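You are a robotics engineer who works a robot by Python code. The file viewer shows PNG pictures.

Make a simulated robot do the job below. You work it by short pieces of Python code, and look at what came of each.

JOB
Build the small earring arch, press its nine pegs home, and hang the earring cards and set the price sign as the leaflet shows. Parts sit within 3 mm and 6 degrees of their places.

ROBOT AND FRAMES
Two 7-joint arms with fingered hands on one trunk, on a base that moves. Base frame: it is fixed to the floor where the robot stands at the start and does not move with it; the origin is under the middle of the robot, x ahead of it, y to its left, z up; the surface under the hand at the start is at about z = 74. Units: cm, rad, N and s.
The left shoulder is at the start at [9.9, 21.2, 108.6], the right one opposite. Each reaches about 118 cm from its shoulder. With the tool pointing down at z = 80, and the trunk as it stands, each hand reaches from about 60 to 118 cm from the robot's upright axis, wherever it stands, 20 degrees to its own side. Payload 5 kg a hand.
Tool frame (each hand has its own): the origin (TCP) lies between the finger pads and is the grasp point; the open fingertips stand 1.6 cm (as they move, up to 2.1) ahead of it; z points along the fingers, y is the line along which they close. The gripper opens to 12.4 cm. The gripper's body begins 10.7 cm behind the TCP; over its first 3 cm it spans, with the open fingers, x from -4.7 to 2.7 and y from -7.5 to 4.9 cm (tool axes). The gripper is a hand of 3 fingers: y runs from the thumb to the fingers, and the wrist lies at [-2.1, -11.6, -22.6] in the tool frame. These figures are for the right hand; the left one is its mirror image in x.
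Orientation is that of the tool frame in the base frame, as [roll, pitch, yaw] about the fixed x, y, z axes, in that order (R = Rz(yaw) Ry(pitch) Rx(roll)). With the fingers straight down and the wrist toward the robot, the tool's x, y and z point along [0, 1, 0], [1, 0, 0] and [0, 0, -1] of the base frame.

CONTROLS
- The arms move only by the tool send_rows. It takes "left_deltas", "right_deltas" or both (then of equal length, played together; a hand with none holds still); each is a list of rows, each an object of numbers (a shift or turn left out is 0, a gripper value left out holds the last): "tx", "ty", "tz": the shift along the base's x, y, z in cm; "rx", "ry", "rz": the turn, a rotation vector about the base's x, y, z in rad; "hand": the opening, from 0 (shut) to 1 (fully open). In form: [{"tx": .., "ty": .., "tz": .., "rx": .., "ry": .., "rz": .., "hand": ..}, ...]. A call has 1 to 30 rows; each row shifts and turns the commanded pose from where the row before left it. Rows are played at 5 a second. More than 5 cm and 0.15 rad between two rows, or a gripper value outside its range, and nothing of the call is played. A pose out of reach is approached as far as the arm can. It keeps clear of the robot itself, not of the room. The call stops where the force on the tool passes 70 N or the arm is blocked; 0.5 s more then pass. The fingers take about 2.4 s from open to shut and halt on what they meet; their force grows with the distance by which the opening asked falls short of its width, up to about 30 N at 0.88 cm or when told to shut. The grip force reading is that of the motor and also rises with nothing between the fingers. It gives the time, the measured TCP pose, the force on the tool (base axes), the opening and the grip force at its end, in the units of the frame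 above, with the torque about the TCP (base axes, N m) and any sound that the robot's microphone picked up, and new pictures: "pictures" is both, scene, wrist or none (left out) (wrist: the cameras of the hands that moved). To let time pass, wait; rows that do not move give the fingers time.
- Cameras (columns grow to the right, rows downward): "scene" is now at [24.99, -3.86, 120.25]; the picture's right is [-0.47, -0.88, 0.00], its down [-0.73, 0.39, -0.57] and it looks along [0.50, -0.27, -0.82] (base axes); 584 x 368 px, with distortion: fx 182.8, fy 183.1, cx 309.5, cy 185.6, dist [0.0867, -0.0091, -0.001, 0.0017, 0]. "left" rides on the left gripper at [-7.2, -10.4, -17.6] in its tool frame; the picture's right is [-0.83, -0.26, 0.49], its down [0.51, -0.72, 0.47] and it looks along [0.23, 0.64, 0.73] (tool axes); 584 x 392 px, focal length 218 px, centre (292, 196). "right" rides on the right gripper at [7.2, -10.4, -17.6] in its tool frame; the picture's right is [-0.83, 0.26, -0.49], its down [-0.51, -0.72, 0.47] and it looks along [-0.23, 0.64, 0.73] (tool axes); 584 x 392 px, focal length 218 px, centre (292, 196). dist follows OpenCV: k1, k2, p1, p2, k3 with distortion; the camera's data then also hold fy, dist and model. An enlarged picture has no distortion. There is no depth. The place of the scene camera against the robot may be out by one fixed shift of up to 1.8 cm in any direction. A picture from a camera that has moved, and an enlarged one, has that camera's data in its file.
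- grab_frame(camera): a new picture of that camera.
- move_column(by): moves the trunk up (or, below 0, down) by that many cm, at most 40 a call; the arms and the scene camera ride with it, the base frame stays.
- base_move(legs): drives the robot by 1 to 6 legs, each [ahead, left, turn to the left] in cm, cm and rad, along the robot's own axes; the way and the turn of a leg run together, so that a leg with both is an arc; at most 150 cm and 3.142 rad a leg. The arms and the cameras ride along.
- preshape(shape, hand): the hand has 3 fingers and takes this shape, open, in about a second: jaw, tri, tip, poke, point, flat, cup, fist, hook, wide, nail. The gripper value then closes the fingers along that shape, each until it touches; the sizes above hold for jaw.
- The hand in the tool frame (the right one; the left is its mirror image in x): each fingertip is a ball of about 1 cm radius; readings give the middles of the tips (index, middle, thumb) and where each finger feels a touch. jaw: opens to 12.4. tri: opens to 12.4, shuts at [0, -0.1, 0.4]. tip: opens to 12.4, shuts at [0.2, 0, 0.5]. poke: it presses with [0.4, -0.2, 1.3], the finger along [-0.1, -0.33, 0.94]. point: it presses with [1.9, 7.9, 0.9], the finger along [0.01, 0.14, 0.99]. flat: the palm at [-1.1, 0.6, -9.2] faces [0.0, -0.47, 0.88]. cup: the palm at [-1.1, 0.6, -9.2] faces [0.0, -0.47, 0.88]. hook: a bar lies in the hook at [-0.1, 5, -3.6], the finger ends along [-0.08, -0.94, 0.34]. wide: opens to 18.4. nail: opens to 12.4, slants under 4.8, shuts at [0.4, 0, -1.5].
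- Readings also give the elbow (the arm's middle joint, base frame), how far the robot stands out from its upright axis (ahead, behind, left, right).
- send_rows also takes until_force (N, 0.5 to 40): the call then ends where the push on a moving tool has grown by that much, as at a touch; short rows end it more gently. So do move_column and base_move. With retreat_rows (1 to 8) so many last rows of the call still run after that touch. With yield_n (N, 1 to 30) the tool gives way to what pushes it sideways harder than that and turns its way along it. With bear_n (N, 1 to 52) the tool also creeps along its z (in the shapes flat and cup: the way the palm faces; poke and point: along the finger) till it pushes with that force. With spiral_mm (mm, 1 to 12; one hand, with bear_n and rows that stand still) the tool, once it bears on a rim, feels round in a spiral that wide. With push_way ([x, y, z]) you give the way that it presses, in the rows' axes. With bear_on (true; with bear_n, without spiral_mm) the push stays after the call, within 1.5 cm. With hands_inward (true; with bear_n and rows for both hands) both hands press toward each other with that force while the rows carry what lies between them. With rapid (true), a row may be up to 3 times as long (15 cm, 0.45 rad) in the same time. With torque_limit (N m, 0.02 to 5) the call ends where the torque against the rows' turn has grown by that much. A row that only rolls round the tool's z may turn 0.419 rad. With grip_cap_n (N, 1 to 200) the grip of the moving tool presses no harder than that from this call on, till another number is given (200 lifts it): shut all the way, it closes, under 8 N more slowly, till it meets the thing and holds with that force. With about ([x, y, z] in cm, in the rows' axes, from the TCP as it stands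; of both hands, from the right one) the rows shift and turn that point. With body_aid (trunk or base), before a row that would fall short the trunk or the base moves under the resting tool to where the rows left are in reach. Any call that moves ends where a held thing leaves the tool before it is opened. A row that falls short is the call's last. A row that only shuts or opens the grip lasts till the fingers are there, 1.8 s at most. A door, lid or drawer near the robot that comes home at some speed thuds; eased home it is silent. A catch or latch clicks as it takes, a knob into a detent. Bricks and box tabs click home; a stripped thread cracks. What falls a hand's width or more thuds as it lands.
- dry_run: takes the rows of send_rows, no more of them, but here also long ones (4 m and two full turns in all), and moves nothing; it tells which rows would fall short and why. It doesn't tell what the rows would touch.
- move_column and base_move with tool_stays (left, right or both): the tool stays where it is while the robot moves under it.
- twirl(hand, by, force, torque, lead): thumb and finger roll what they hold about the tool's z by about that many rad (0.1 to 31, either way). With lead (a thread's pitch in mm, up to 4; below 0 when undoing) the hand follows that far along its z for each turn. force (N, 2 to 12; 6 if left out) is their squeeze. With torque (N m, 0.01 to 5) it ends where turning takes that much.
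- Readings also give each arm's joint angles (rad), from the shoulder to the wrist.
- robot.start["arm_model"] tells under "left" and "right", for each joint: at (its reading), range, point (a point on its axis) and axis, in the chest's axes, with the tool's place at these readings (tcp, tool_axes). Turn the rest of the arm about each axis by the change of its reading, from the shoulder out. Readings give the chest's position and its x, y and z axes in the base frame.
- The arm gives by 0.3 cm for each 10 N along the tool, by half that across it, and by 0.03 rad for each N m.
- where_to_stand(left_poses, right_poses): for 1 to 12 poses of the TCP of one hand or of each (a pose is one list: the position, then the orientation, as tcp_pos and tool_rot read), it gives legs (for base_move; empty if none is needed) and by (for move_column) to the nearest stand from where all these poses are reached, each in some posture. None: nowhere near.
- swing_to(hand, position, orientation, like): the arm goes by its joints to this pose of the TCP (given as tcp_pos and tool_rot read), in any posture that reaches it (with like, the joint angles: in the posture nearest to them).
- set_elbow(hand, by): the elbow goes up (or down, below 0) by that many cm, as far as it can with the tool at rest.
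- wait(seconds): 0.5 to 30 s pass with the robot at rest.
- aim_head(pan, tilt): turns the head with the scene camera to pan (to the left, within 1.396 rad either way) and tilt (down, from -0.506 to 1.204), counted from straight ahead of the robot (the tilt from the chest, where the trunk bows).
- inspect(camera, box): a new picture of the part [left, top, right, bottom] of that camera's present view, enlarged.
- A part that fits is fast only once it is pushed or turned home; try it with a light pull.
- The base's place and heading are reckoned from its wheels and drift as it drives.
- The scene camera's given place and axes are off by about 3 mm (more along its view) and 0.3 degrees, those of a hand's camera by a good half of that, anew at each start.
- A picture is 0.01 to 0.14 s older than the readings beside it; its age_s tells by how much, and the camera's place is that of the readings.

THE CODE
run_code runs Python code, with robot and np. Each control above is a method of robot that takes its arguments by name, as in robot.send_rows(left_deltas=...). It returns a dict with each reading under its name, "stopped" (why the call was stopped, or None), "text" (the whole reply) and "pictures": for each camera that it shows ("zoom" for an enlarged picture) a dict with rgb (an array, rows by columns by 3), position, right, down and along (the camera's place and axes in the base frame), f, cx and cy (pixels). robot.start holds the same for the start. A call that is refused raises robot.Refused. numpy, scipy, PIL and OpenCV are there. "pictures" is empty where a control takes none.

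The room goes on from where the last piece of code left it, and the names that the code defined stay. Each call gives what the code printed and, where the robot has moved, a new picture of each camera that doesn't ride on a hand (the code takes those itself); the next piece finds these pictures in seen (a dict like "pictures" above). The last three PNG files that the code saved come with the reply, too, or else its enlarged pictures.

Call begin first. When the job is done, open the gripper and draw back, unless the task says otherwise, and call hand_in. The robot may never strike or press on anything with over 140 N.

Request:
begin()

```text
The code runs in /workdir/runs/start0.
t: 0.0
left_tcp_pos: [74.25, -0.25, 100.05]
left_tool_rot: [3.141, -0.001, 1.571]
left_wrist_force: [0.0, 0.1, 0.2]
left_moment: [0.01, 0.02, -0.04]
left_opening: 12.36
left_grip_force: 0.0
left_shape: jaw
left_fingertips: [[-0.95, 7.11, 0.42], [1.57, 7.17, 0.51], [0.0, -7.22, 0.21]]
left_joint angles: [1.854, 0.365, -0.827, 1.946, 0.73, -2.011, 1.019]
left_elbow: [53.61, 35.72, 95.2]
right_tcp_pos: [47.74, -50.19, 100.28]
right_tool_rot: [-3.142, 0.0, 1.57]
right_wrist_force: [-0.1, -0.4, 0.1]
right_moment: [0.02, 0.02, 0.0]
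right_opening: 12.33
right_grip_force: 0.0
right_shape: jaw
right_fingertips: [[0.9, 7.13, 0.4], [-1.58, 7.18, 0.55], [0.0, -7.18, 0.18]]
right_joint angles: [0.449, 1.129, 0.915, 2.325, 1.379, -1.796, 0.393]
right_elbow: [8.7, -65.9, 90.66]
trunk travel left (down, up): [-27.5, 28.8]
robot x, y, heading: [0.45, -0.02, -0.002]
stands out: [83.8, 29.7, 44.5, 74.3]
chest position: [8.17, -0.06, 109.83]
chest axes: [[0.8074, 0.0, -0.59], [0.0, 1.0, 0.0], [0.59, 0.0, 0.8074]]
head pan, tilt: [-0.492, 0.969]
at 0 s; pictures: scene
```

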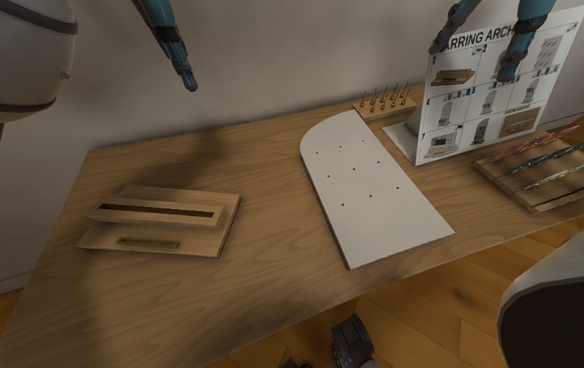

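```python
print(robot.start.keys())
print(robot.start['arm_model'])
r=robot.inspect(camera='scene',box=[410,10,584,170])
print(r['text'])
print({k:v for k,v in r['pictures']['zoom'].items() if k!='rgb'}, r['pictures']['zoom']['rgb'].shape)
```

```text
dict_keys(['stopped', 'text', 't', 'left_tcp_pos', 'left_tool_rot', 'left_wrist_force', 'left_moment', 'left_opening', 'left_grip_force', 'left_shape', 'left_fingertips', 'left_joint angles', 'left_elbow', 'right_tcp_pos', 'right_tool_rot', 'right_wrist_force', 'right_moment', 'right_opening', 'right_grip_force', 'right_shape', 'right_fingertips', 'right_joint angles', 'right_elbow', 'trunk travel left (down, up)', 'robot x, y, heading', 'stands out', 'chest position', 'chest axes', 'head pan, tilt', 'pictures', 'arm_model'])
{'left': {'at': [1.85354, 0.36425, -0.82798, 1.94534, 0.73007, -2.0101, 1.01927], 'range': [[-1.15192, 2.96706], [-0.40143, 2.56563], [-2.56563, 2.56563], [0.03491, 2.51327], [-2.86234, 2.86234], [-2.00713, 2.00713], [-3.00197, 3.00197]], 'point': [[2.0, 12.79, 0.0], [2.0, 21.17, 0.0], [14.88, 26.28, 3.74], [45.15, 35.74, 15.07], [44.43, 25.13, 25.05], [36.33, 1.98, 42.38], [41.6, 1.99, 40.78]], 'axis': [[0.0, -1.0, 0.0], [-0.2791, 0.0, 0.9603], [-0.8973, -0.3562, -0.2608], [0.4369, -0.632, -0.6401], [0.2695, 0.7709, -0.5772], [-0.2467, -0.5241, -0.8152], [-0.9571, -0.0001, 0.2898]], 'slides': [False, False, False, False, False, False, False], 'tcp': [58.99, -0.15, 31.0], 'tool_axes': [[-0.0001, 1.0, -0.0001], [0.8074, 0.0002, 0.59], [0.59, 0.0, -0.8074]]}, 'right': {'at': [0.4489, 1.12975, 0.91473, 2.32513, 1.37916, -1.79647, 0.3927], 'range': [[-1.15192, 2.96706], [-0.40143, 2.56563], [-2.56563, 2.56563], [0.03491, 2.51327], [-2.86234, 2.86234], [-2.00713, 2.00713], [-3.00197, 3.00197]], 'point': [[2.0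, -12.8, 0.0], [2.0, -21.17, 0.0], [4.66, -34.15, -5.52], [11.72, -65.65, -15.13], [13.45, -63.58, -0.8], [14.86, -52.38, 27.03], [20.13, -52.38, 25.43]], 'axis': [[0.0, -1.0, 0.0], [-0.9009, 0.0, -0.434], [0.1853, -0.9043, -0.3846], [-0.9533, -0.2604, 0.153], [0.0469, 0.3728, 0.9267], [0.1114, -0.9239, 0.3661], [0.957, 0.0005, -0.29]], 'slides': [False, False, False, False, False, False, False], 'tcp': [37.51, -50.24, 15.64], 'tool_axes': [[-0.0004, 1.0, 0.0002], [0.8076, 0.0002, 0.5898], [0.5898, 0.0004, -0.8076]]}}
2.51 times; it has an f, cx and cy of its own
{'position': array([ 24.99,  -3.86, 120.25]), 'right': array([-0.4725, -0.8813,  0.    ]), 'down': array([-0.7261,  0.3893, -0.5667]), 'along': array([ 0.4995, -0.2678, -0.8239]), 'f': 459.3, 'cx': -101.4, 'cy': 406.0, 'age_s': 0.022} (372, 584, 3)
at 0 s; pictures: 002_zoom.png
```

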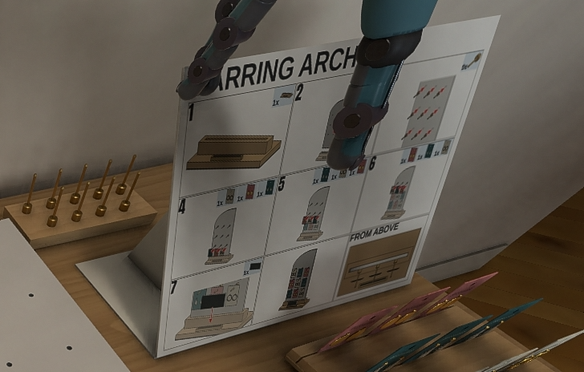

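```python
import cv2, os
from PIL import Image
from scipy.spatial.transform import Rotation as Rot
np.set_printoptions(precision=2,suppress=True)
def save(p,name,scale=1):
    im=p['rgb'] if isinstance(p,dict) else p
    im=Image.fromarray(np.asarray(im).astype(np.uint8))
    if scale!=1: im=im.resize((int(im.width*scale),int(im.height*scale)),Image.LANCZOS)
    im.save(name)
def ray(p,u,v):
    f=p['f']; fy=p.get('fy',f)
    if p.get('dist') is not None and np.any(np.array(p['dist'])!=0):
        K=np.array([[f,0,p['cx']],[0,fy,p['cy']],[0,0,1.]])
        x,y=cv2.undistortPointsIter(np.array([[[u,v]]],float),K,np.array(p['dist'],float),None,None,(3,100,1e-8))[0,0]
    else:
        x=(u-p['cx'])/f; y=(v-p['cy'])/fy
    d=x*np.array(p['right'])+y*np.array(p['down'])+np.array(p['along'])
    return np.array(p['position'],float), d/np.linalg.norm(d)
def onz(p,u,v,z):
    o,d=ray(p,u,v); return o+d*(z-o[2])/d[2]
def onplane(p,u,v,p0,n):
    o,d=ray(p,u,v); return o+d*np.dot(np.array(p0)-o,n)/np.dot(d,n)
def proj(p,X):
    X=np.atleast_2d(np.array(X,float))-np.array(p['position'])
    c=np.stack([X@np.array(p['right']),X@np.array(p['down']),X@np.array(p['along'])],1)
    f=p['f']; fy=p.get('fy',f)
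    K=np.array([[f,0,p['cx']],[0,fy,p['cy']],[0,0,1.]])
    dist=np.array(p['dist'],float) if p.get('dist') is not None else np.zeros(5)
    uv,_=cv2.projectPoints(c,np.zeros(3),np.zeros(3),K,dist)
    return uv[:,0]
def tri(obs):
    A=np.zeros((3,3));b=np.zeros(3);rs=[]
    for p,u,v in obs:
        o,d=ray(p,u,v);M=np.eye(3)-np.outer(d,d);A+=M;b+=M@o;rs.append((o,M))
    X=np.linalg.solve(A,b)
    return X,[float(np.linalg.norm(M@(X-o))) for o,M in rs]
S0=robot.start['pictures']['scene']
print({k:v for k,v in S0.items() if k!='rgb'})
rl=robot.grab_frame(camera='left'); rr=robot.grab_frame(camera='right')
print(rl['text']); print(rl.keys(), rl['pictures'].keys())
L0=rl['pictures']['left'];R0=rr['pictures']['right']
save(L0,'l.png',1.5);save(R0,'r.png',1.5);save(S0,'s.png',2)
print({k:v for k,v in L0.items() if k!='rgb'})
for n,(u,v) in dict(b1=(78,247),b2=(219,257),b3=(241,195),p1=(351,269),p2=(455,233),p3=(353,110),l1=(416,165),l2=(540,128),t1=(91,149),t2=(360,296),tray=(533,211),peg=(385,105)).items(): print(n,onz(S0,u,v,74))
```

```text
{'position': array([ 24.99,  -3.86, 120.25]), 'right': array([-0.47, -0.88,  0.  ]), 'down': array([-0.73,  0.39, -0.57]), 'along': array([ 0.5 , -0.27, -0.82]), 'f': 182.8, 'cx': 309.5, 'cy': 185.6, 'fy': 183.1, 'dist': array([ 0.09, -0.01, -0.  ,  0.  ,  0.  ]), 'model': 'radial', 'age_s': 0.022}
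taken
dict_keys(['stopped', 'text', 'taken', 'pictures']) dict_keys(['left'])
{'position': array([ 63.8 ,  -7.38, 117.73]), 'right': array([-0.26, -0.83, -0.49]), 'down': array([-0.72,  0.51, -0.47]), 'along': array([ 0.64,  0.23, -0.73]), 'f': 217.8, 'cx': 292.0, 'cy': 196.0, 'age_s': 0.043}
b1 [63.11 36.37 74.  ]
b2 [45.1  9.7 74. ]
b3 [59.58  0.43 74.  ]
p1 [ 28.02 -16.3   74.  ]
p2 [ 23.26 -44.04  74.  ]
p3 [ 78.13 -52.9   74.  ]
l1 [ 43.9  -52.91  74.  ]
l2 [  36.67 -100.1    74.  ]
t1 [98.85 36.53 74.  ]
t2 [ 22.98 -14.9   74.  ]
tray [ 18.88 -65.69  74.  ]
peg [ 74.27 -66.35  74.  ]
at 0 s; pictures: l.png, r.png, s.png
```

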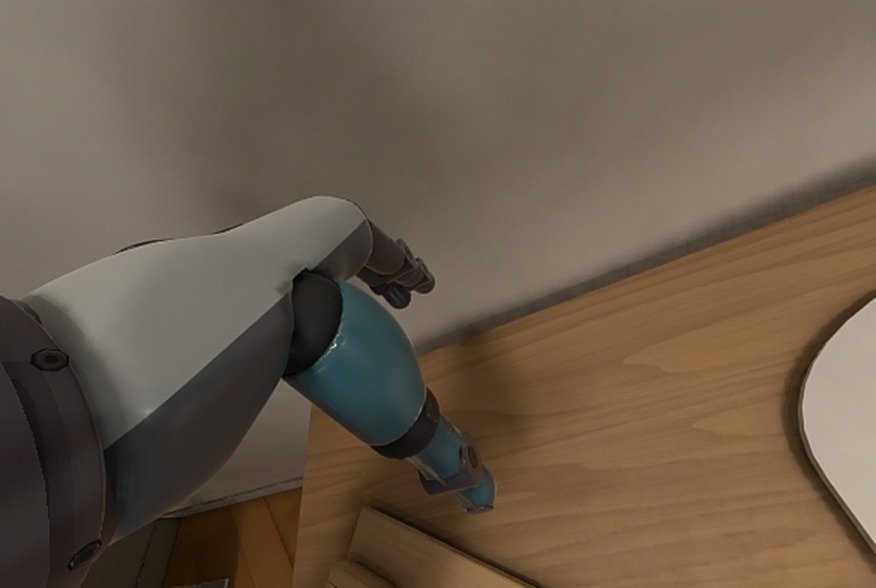

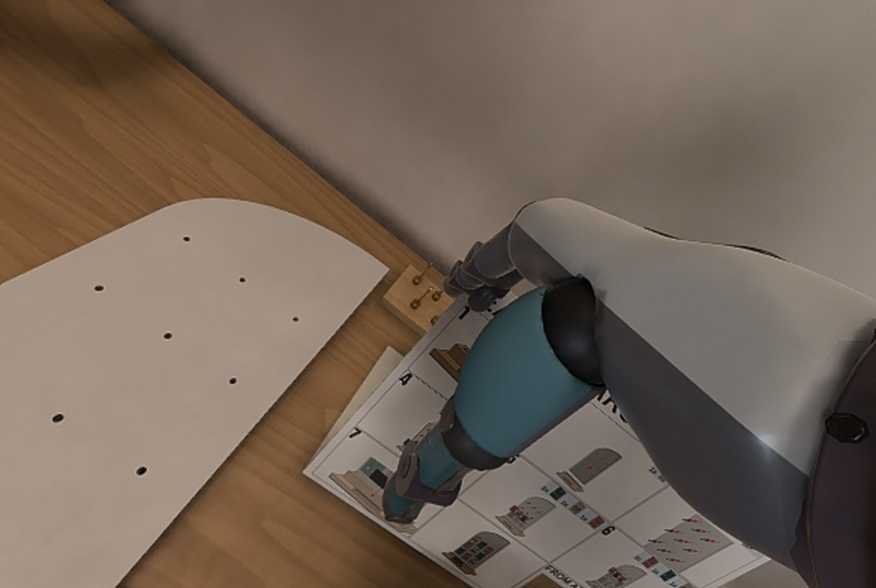

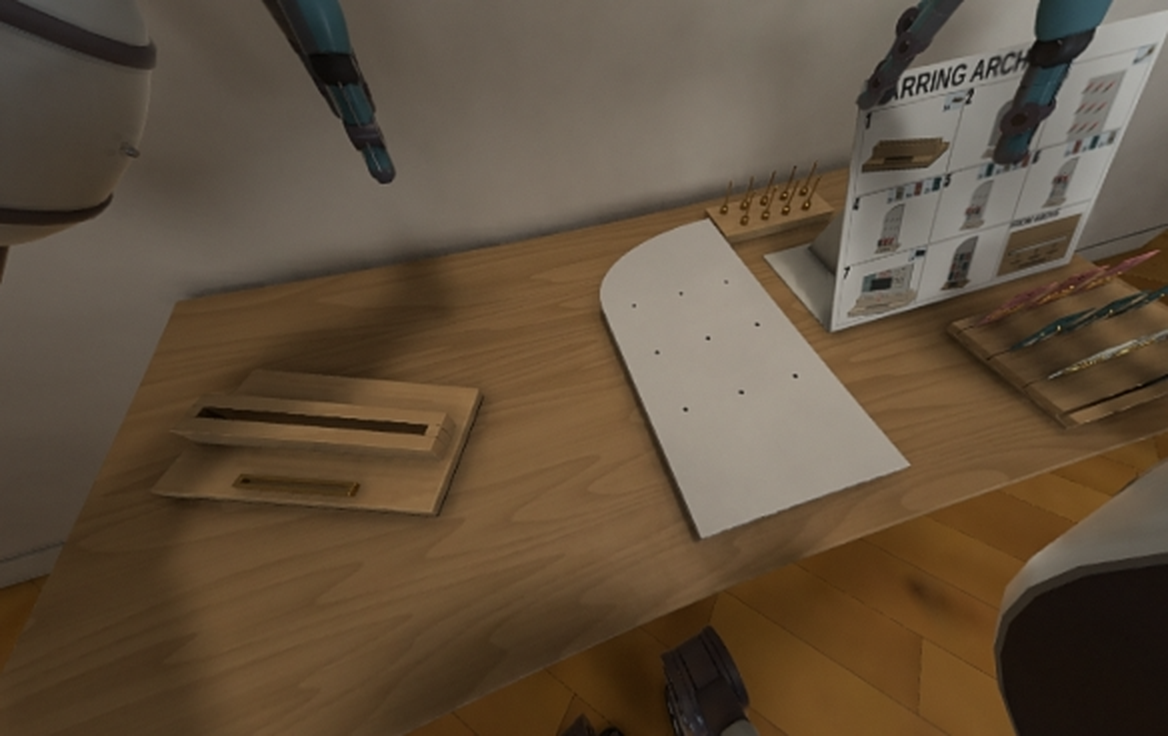

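```python
r=robot.send_rows(right_deltas=[{'tz':4}]*5)
print(r['text'])
r=robot.aim_head(pan=-1.05,tilt=0.55)
print(r['text'])
S1=r['pictures']['scene'];save(S1,'s.png',2)
```

```text
t: 1.6
left_tcp_pos: [74.28, -0.29, 100.02]
left_tool_rot: [3.141, -0.001, 1.571]
left_wrist_force: [0.6, 0.7, -0.2]
left_moment: [-0.02, -0.02, -0.01]
left_opening: 12.36
left_grip_force: 0.1
left_shape: jaw
left_fingertips: [[-0.95, 7.11, 0.42], [1.57, 7.17, 0.51], [0.0, -7.22, 0.21]]
left_joint angles: [1.854, 0.365, -0.827, 1.946, 0.73, -2.011, 1.019]
left_elbow: [53.61, 35.72, 95.2]
right_tcp_pos: [47.52, -50.33, 120.32]
right_tool_rot: [-3.14, -0.002, 1.57]
right_wrist_force: [0.1, -0.6, -0.4]
right_moment: [0.03, -0.02, 0.0]
right_opening: 12.37
right_grip_force: 0.0
right_shape: jaw
right_fingertips: [[0.9, 7.13, 0.4], [-1.58, 7.18, 0.55], [0.0, -7.18, 0.18]]
right_joint angles: [0.611, 1.529, 0.956, 2.07, 1.684, -1.841, 0.485]
right_elbow: [11.87, -69.27, 109.64]
right joints allow a turn about the tool's z of: [0.524, -1.92]
trunk travel left (down, up): [-27.5, 28.8]
robot x, y, heading: [0.45, -0.02, -0.002]
stands out: [83.8, 29.7, 44.5, 77.0]
chest position: [8.2, -0.11, 109.82]
chest axes: [[0.8072, 0.0002, -0.5903], [0.0, 1.0, 0.0004], [0.5903, -0.0004, 0.8072]]
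head pan, tilt: [-0.492, 0.969]
t: 3.0
left_tcp_pos: [74.25, -0.25, 100.06]
left_tool_rot: [3.141, -0.001, 1.571]
left_wrist_force: [-0.2, -0.2, -1.1]
left_moment: [0.01, 0.0, 0.02]
left_opening: 12.36
left_grip_force: 0.1
left_shape: jaw
left_fingertips: [[-0.95, 7.11, 0.42], [1.57, 7.17, 0.51], [0.0, -7.22, 0.21]]
left_joint angles: [1.854, 0.365, -0.827, 1.946, 0.73, -2.011, 1.019]
left_elbow: [53.61, 35.72, 95.2]
right_tcp_pos: [47.49, -50.29, 120.34]
right_tool_rot: [-3.142, 0.0, 1.57]
right_wrist_force: [-0.5, 0.8, 0.6]
right_moment: [0.01, -0.02, 0.0]
right_opening: 12.37
right_grip_force: 0.0
right_shape: jaw
right_fingertips: [[0.9, 7.13, 0.4], [-1.58, 7.18, 0.55], [0.0, -7.18, 0.18]]
right_joint angles: [0.611, 1.529, 0.956, 2.07, 1.684, -1.841, 0.485]
right_elbow: [11.87, -69.27, 109.64]
trunk travel left (down, up): [-27.5, 28.8]
robot x, y, heading: [0.45, -0.02, -0.002]
stands out: [83.8, 29.7, 44.5, 76.9]
chest position: [8.17, -0.06, 109.83]
chest axes: [[0.8074, 0.0, -0.59], [0.0, 1.0, 0.0], [0.59, 0.0, 0.8074]]
head pan, tilt: [-1.049, 0.55]
at 3 s; pictures: scene, s.png
```

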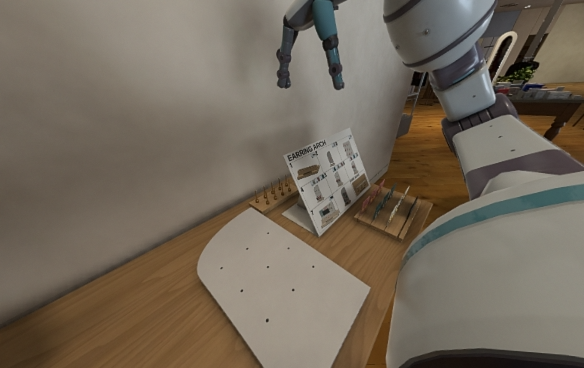

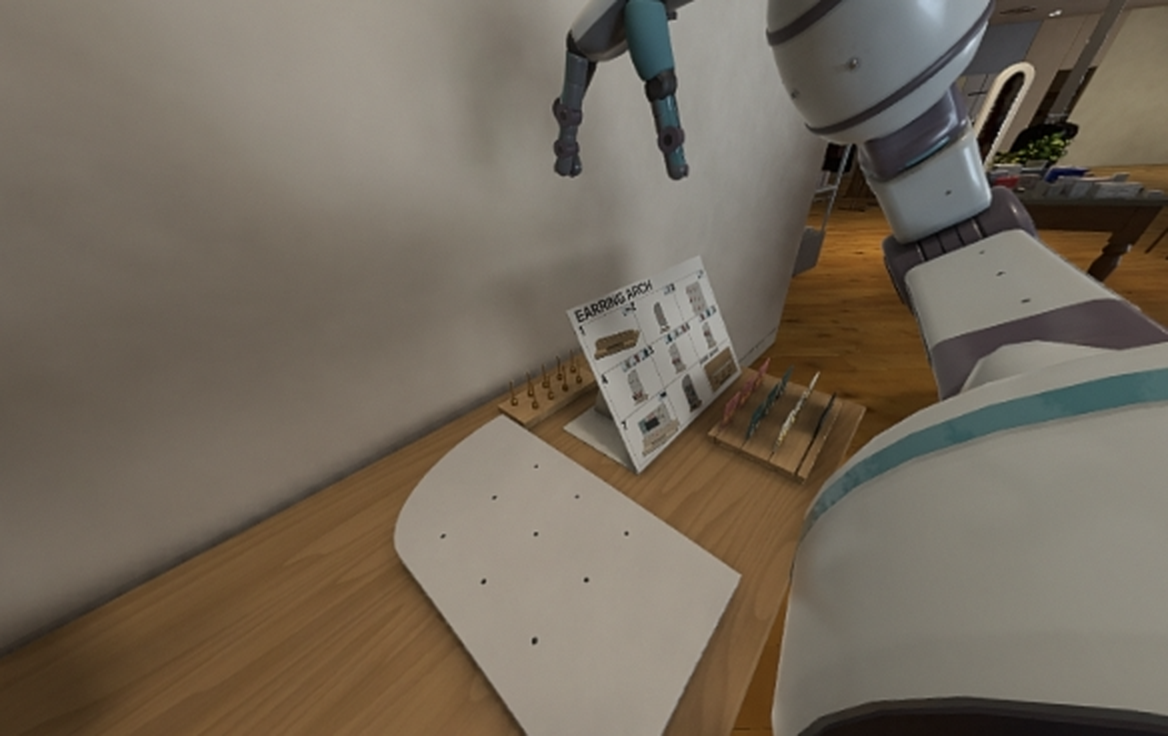

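```python
r=robot.aim_head(pan=-0.9,tilt=0.75)
S2=r['pictures']['scene']
print(S2['position'])
for X in [[44,-53,74],[37,-100,74],[50,-55,104],[45,-90,104]]: print(proj(S2,X))
```

```text
[ 23.75  -7.52 122.19]
[[343.01 191.91]]
[[406.11 144.97]]
[[342.13 101.35]]
[[405.74  75.1 ]]
at 4 s; pictures: scene
```

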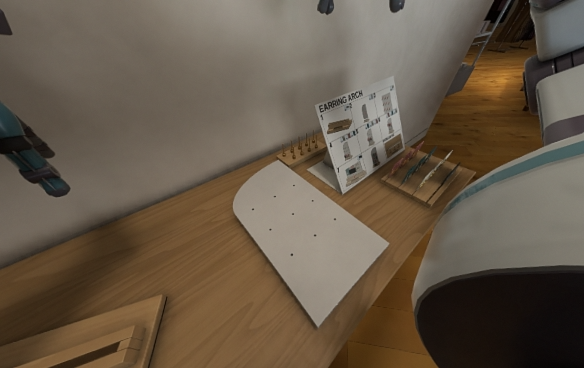

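```python
def zoom(cam,box,name=None,scale=1):
    r=robot.inspect(camera=cam,box=[int(round(b)) for b in box]); z=r['pictures']['zoom']
    if name: save(z,name,scale)
    return z
z1=zoom('scene',[310,72,410,197],'a.png',2.5)
z2=zoom('scene',[375,135,480,212],'b.png',2)
z3=zoom('scene',[265,120,345,180],'c.png',2)
print(z1['rgb'].shape,z2['rgb'].shape)
```

```text
(372, 584, 3) (372, 584, 3)
at 4 s; pictures: a.png, b.png, c.png
```

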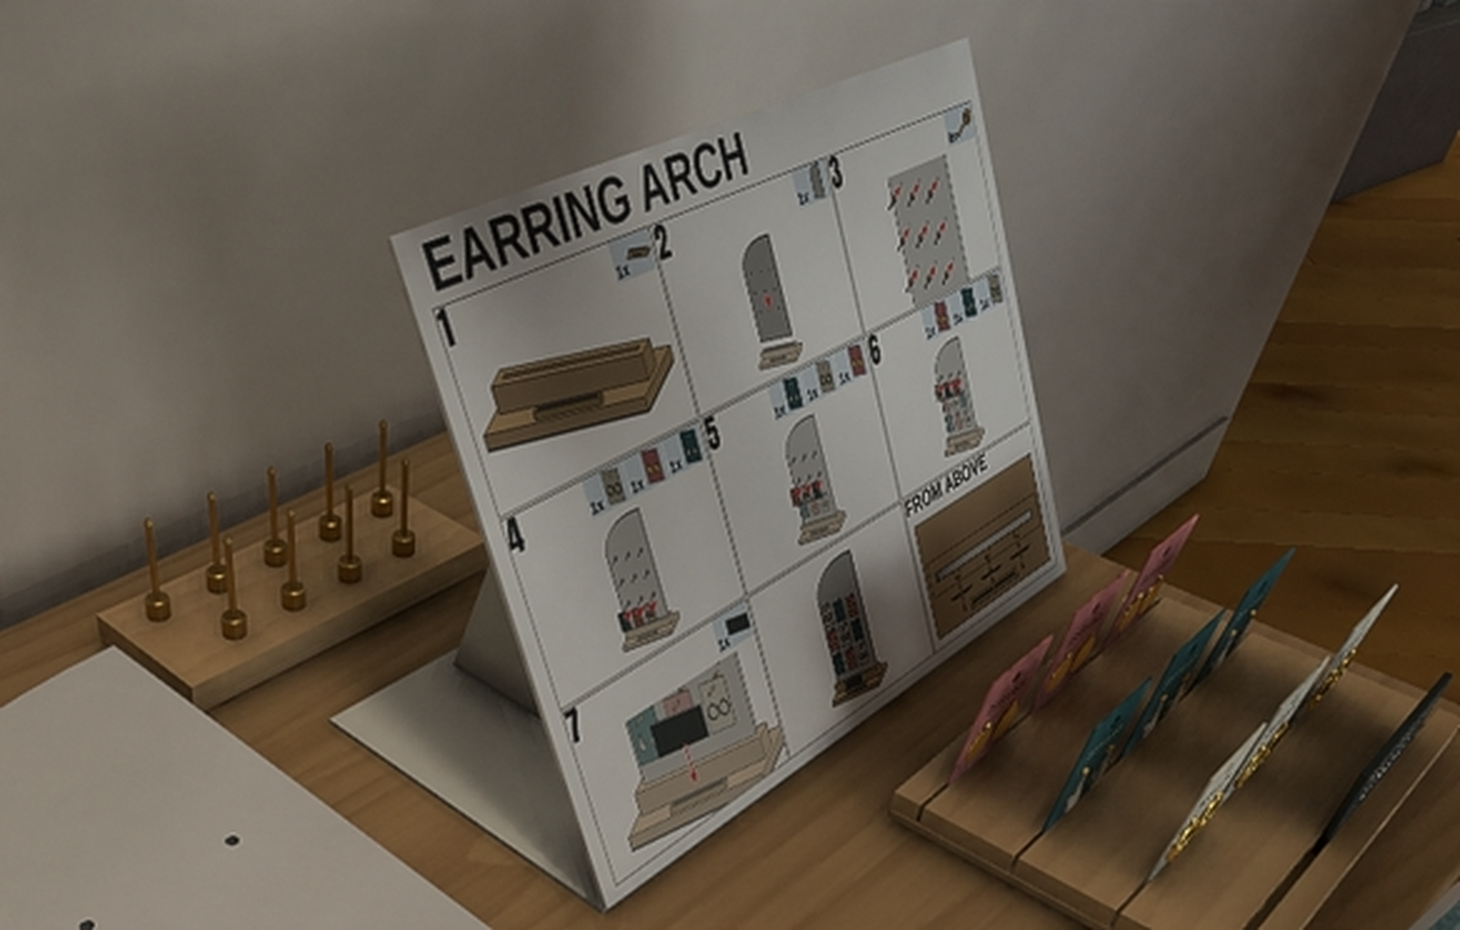

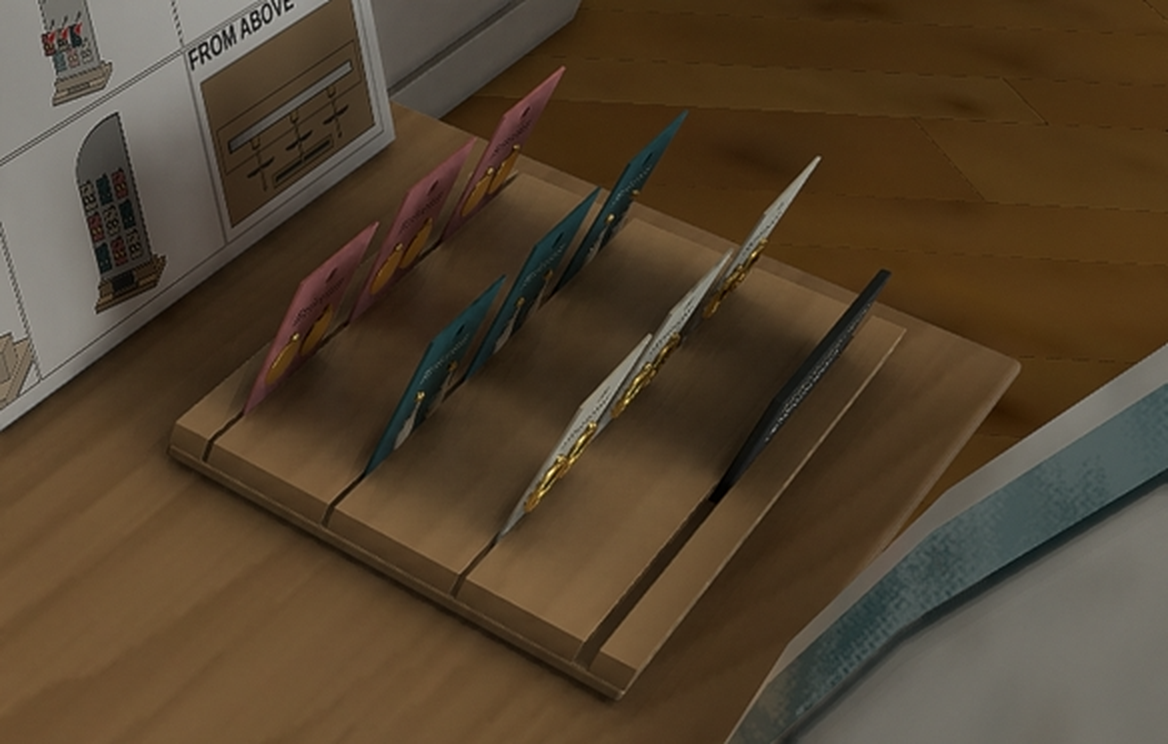

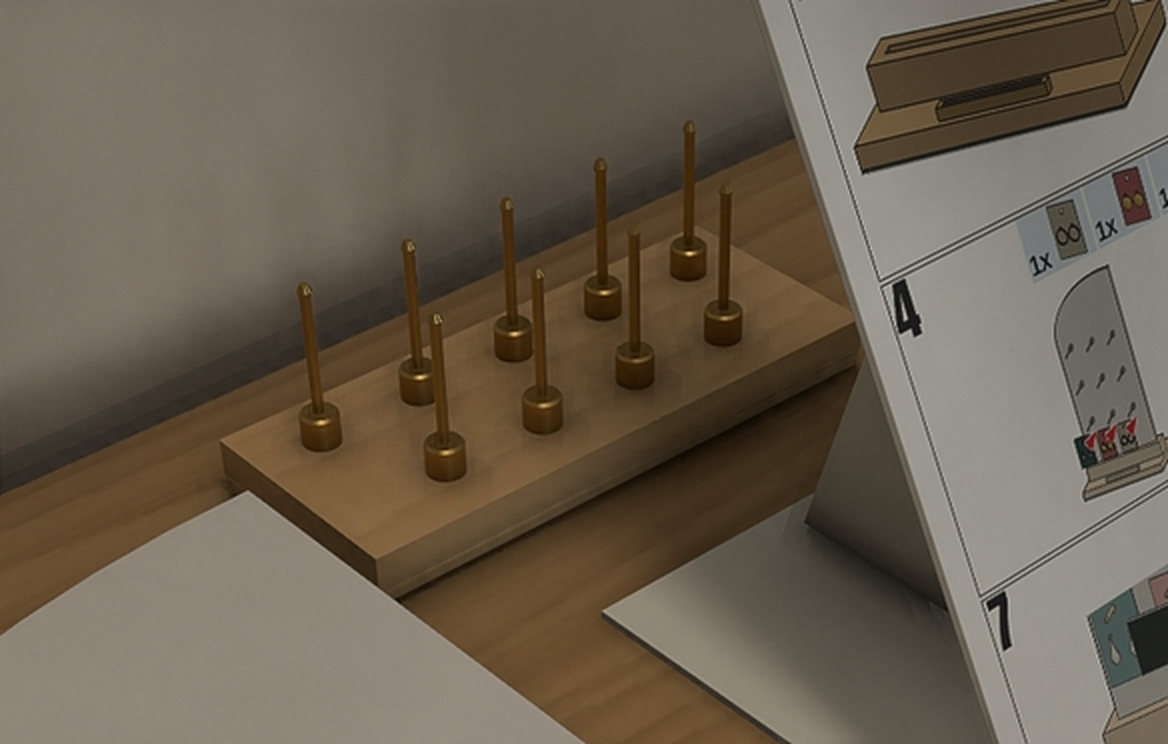

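```python
z1=zoom('scene',[320,78,417,140],'a.png',2.5)
z2=zoom('scene',[320,125,417,187],'b.png',2.5)
z3=zoom('scene',[320,140,400,195],'c.png',2.5)
```

```text
at 4 s; pictures: a.png, b.png, c.png
```

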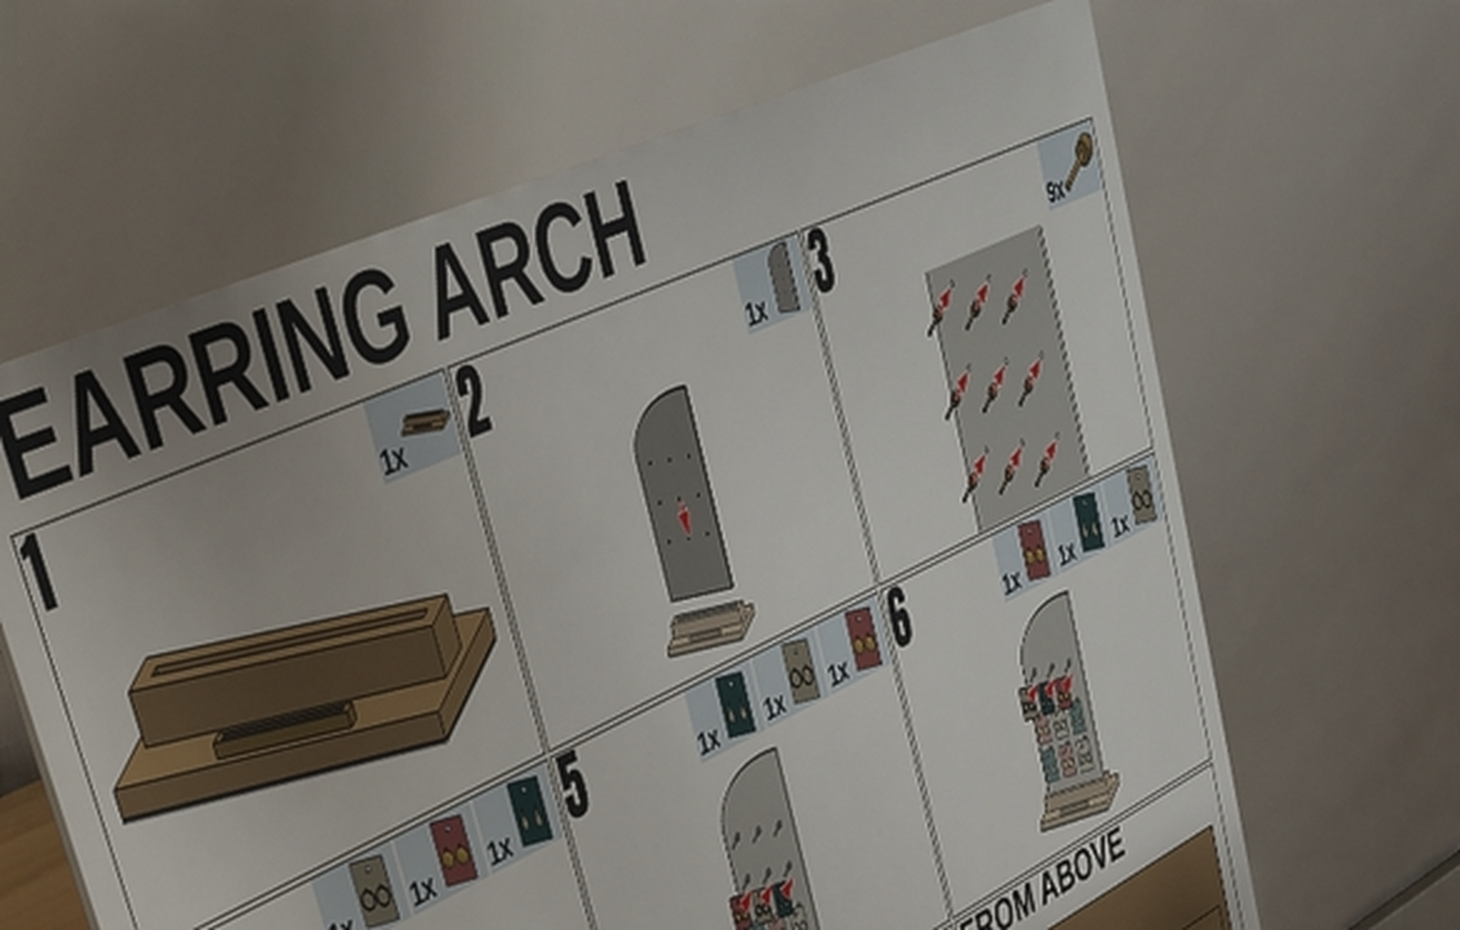

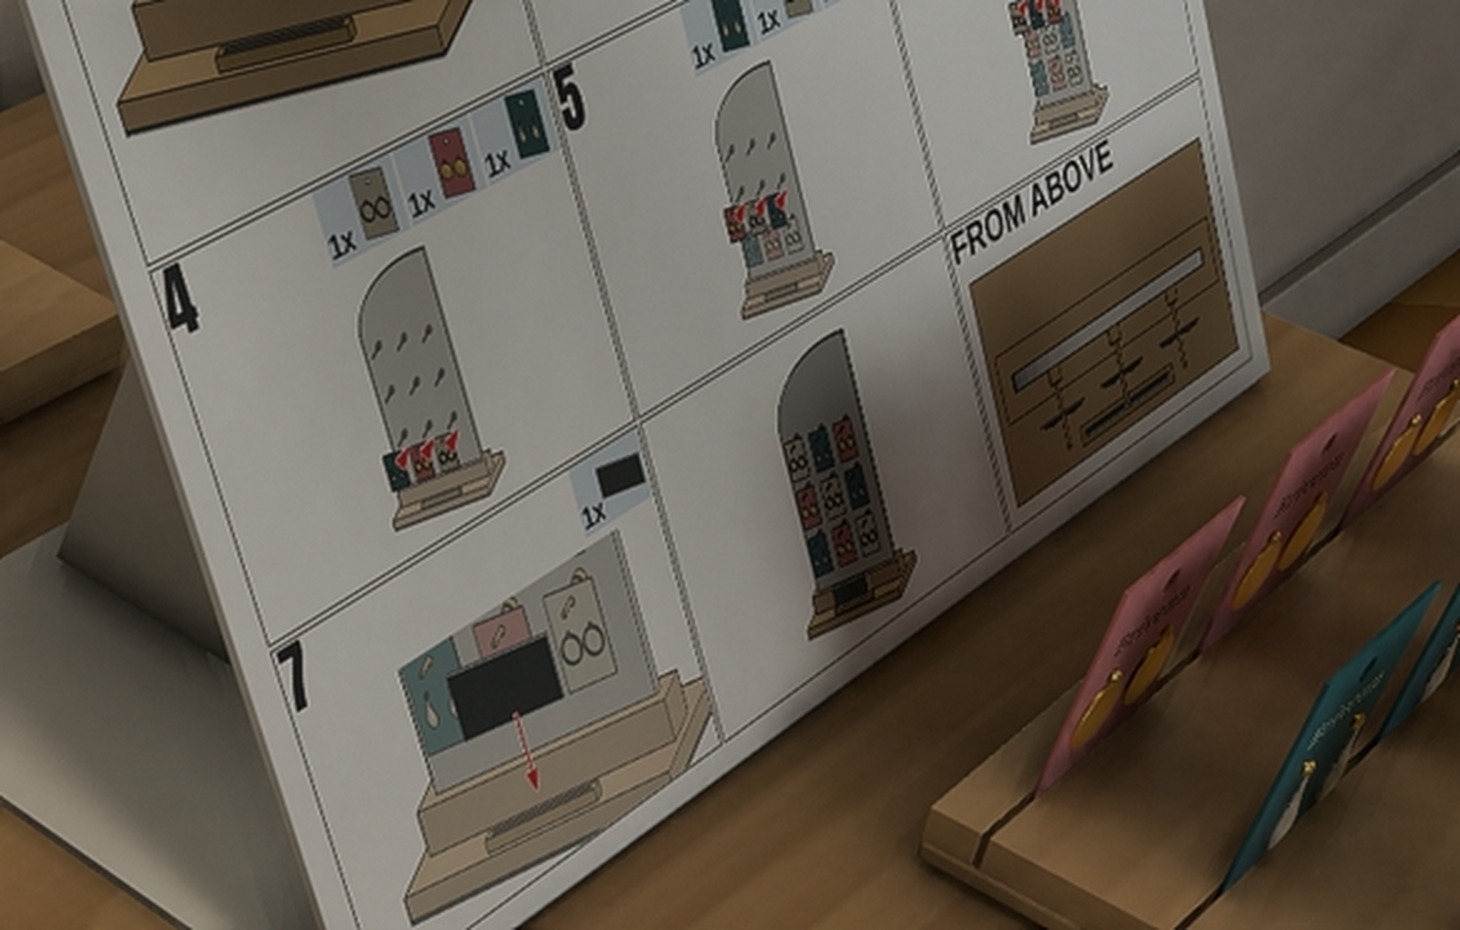

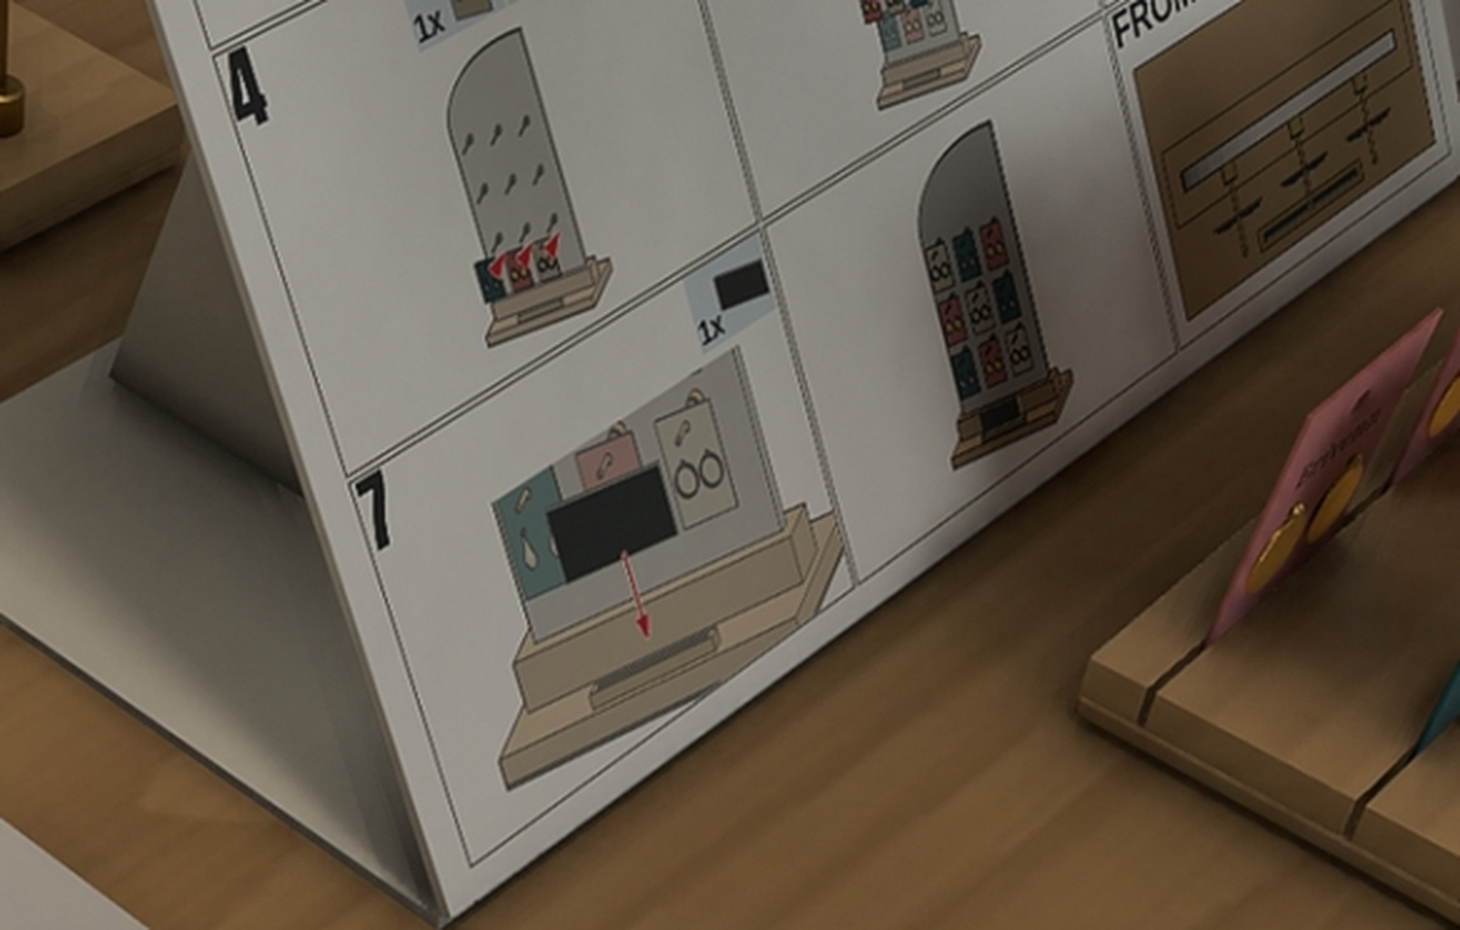

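```python
def ortho(p,x0,x1,y0,y1,z,res=10):
    # image: up = +x, left = +y
    xs=np.arange(x1,x0,-1/res); ys=np.arange(y1,y0,-1/res)
    X,Y=np.meshgrid(xs,ys,indexing='ij')
    P=np.stack([X.ravel(),Y.ravel(),np.full(X.size,z)],1)
    uv=proj2(p,P).reshape(X.shape+(2,)).astype(np.float32)
    return cv2.remap(np.asarray(p['rgb']).astype(np.uint8),uv[...,0],uv[...,1],cv2.INTER_CUBIC)
def proj2(p,X):
    X=np.atleast_2d(np.array(X,float))-np.array(p['position'])
    c=np.stack([X@np.array(p['right']),X@np.array(p['down']),X@np.array(p['along'])],1)
    bad=c[:,2]<=1e-3
    x=c[:,0]/c[:,2];y=c[:,1]/c[:,2]
    if p.get('dist') is not None:
        k1,k2,p1,p2,k3=p['dist'];r2=x*x+y*y;bad|=r2>5
        s=1+k1*r2+k2*r2*r2+k3*r2**3
        x,y=x*s+2*p1*x*y+p2*(r2+2*x*x),y*s+p1*(r2+2*y*y)+2*p2*x*y
    uv=np.stack([p['f']*x+p['cx'],p.get('fy',p['f'])*y+p['cy']],1);uv[bad]=-1000
    return uv
proj=proj2
def grid(im,x0,x1,y0,y1,res,step=10):
    im=im.copy()
    for x in np.arange(np.ceil(x0/step)*step,x1,step):
        v=int((x1-x)*res);cv2.line(im,(0,v),(im.shape[1],v),(0,255,255),1);cv2.putText(im,f'{x:.0f}',(2,v-2),0,0.45,(255,255,0),1)
    for y in np.arange(np.ceil(y0/step)*step,y1,step):
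        u=int((y1-y)*res);cv2.line(im,(u,0),(u,im.shape[0]),(0,255,255),1);cv2.putText(im,f'{y:.0f}',(u+2,12),0,0.45,(255,255,0),1)
    return im
S3=robot.aim_head(pan=0.35,tilt=0.9)['pictures']['scene']
S4=robot.aim_head(pan=1.2,tilt=0.5)['pictures']['scene']
save(np.vstack([S3['rgb'],S4['rgb']]),'a.png',1.6)
a=ortho(S3,-10,110,-10,80,74,7);b=ortho(S2,-10,110,-120,-10,74,7)
save(grid(np.hstack([a,b]),-10,110,-120,80,7),'b.png')
```

```text
at 8 s; pictures: scene, a.png, b.png
```

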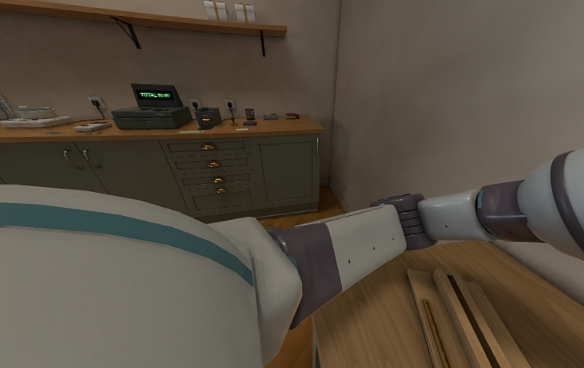

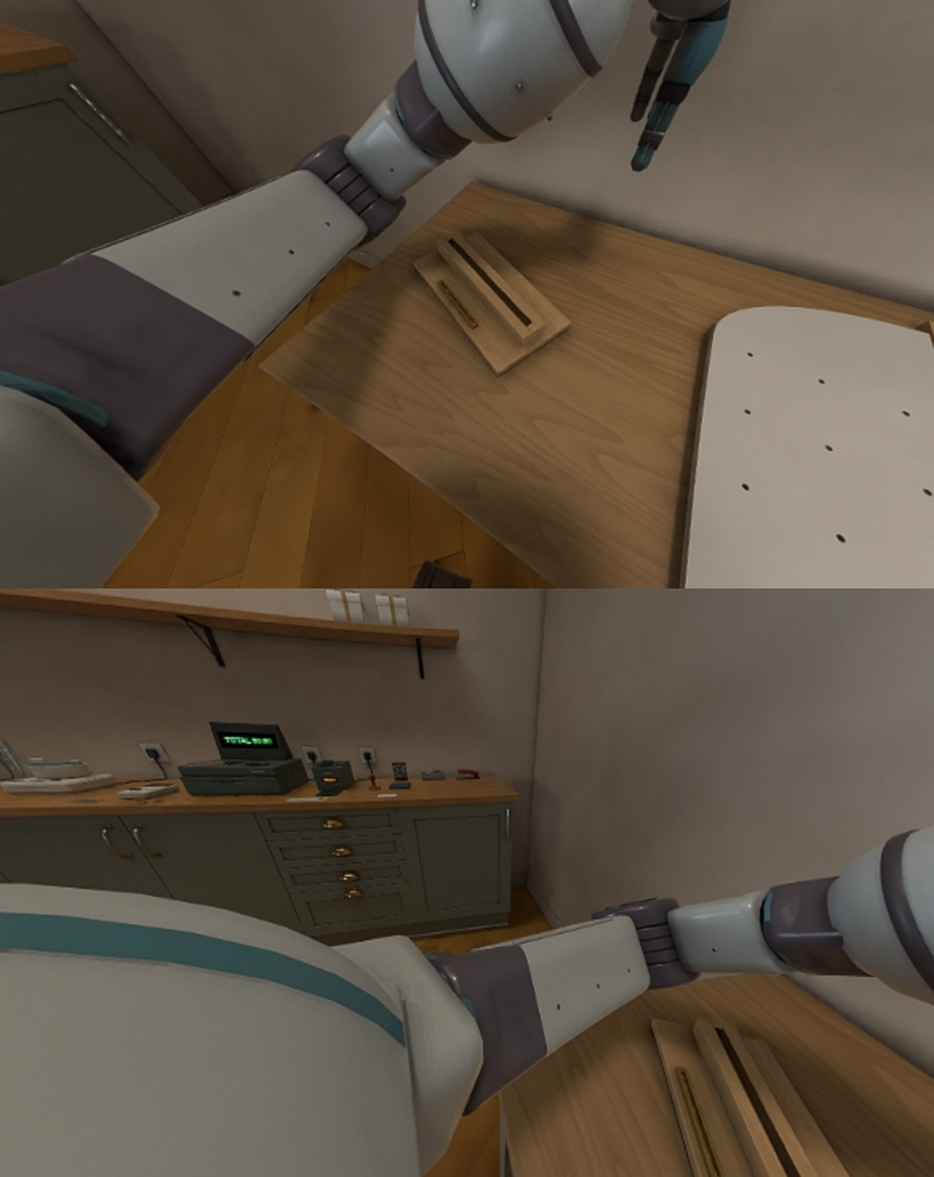

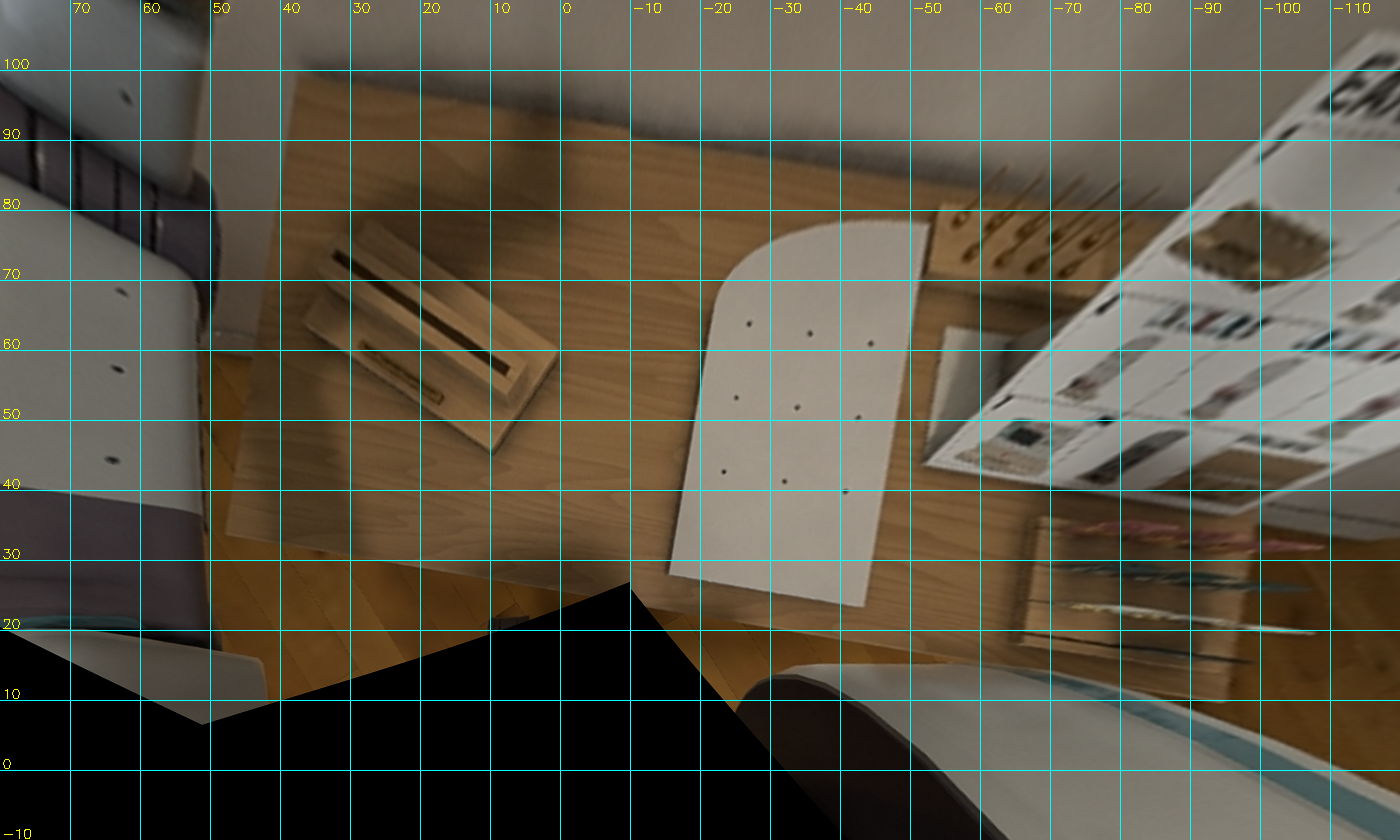

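```python
S5=robot.aim_head(pan=0.3,tilt=0.85)['pictures']['scene']
uv=proj(S5,[[63,36,74],[45,10,74],[60,0,74],[78,27,74]]);print(uv)
ZB1=zoom('scene',[uv[:,0].min()-8,uv[:,1].min()-10,uv[:,0].max()+8,uv[:,1].max()+8],'a.png',2.5)
S6=robot.aim_head(pan=-0.3,tilt=1.1)['pictures']['scene']
uv=proj(S6,[[28,-16,74],[70,-22,74]]);print(uv)
ZP1=zoom('scene',[uv[0,0]-50,uv[0,1]-50,uv[0,0]+47,uv[0,1]+12],'b.png',2)
ZP2=zoom('scene',[uv[1,0]-50,uv[1,1]-20,uv[1,0]+47,uv[1,1]+42],'c.png',2)
```

```text
[[250.16 178.48]
 [303.92 247.05]
 [350.51 210.73]
 [289.52 157.18]]
[[361.64 244.82]
 [325.85 116.18]]
at 11 s; pictures: scene, a.png, b.png, c.png
```

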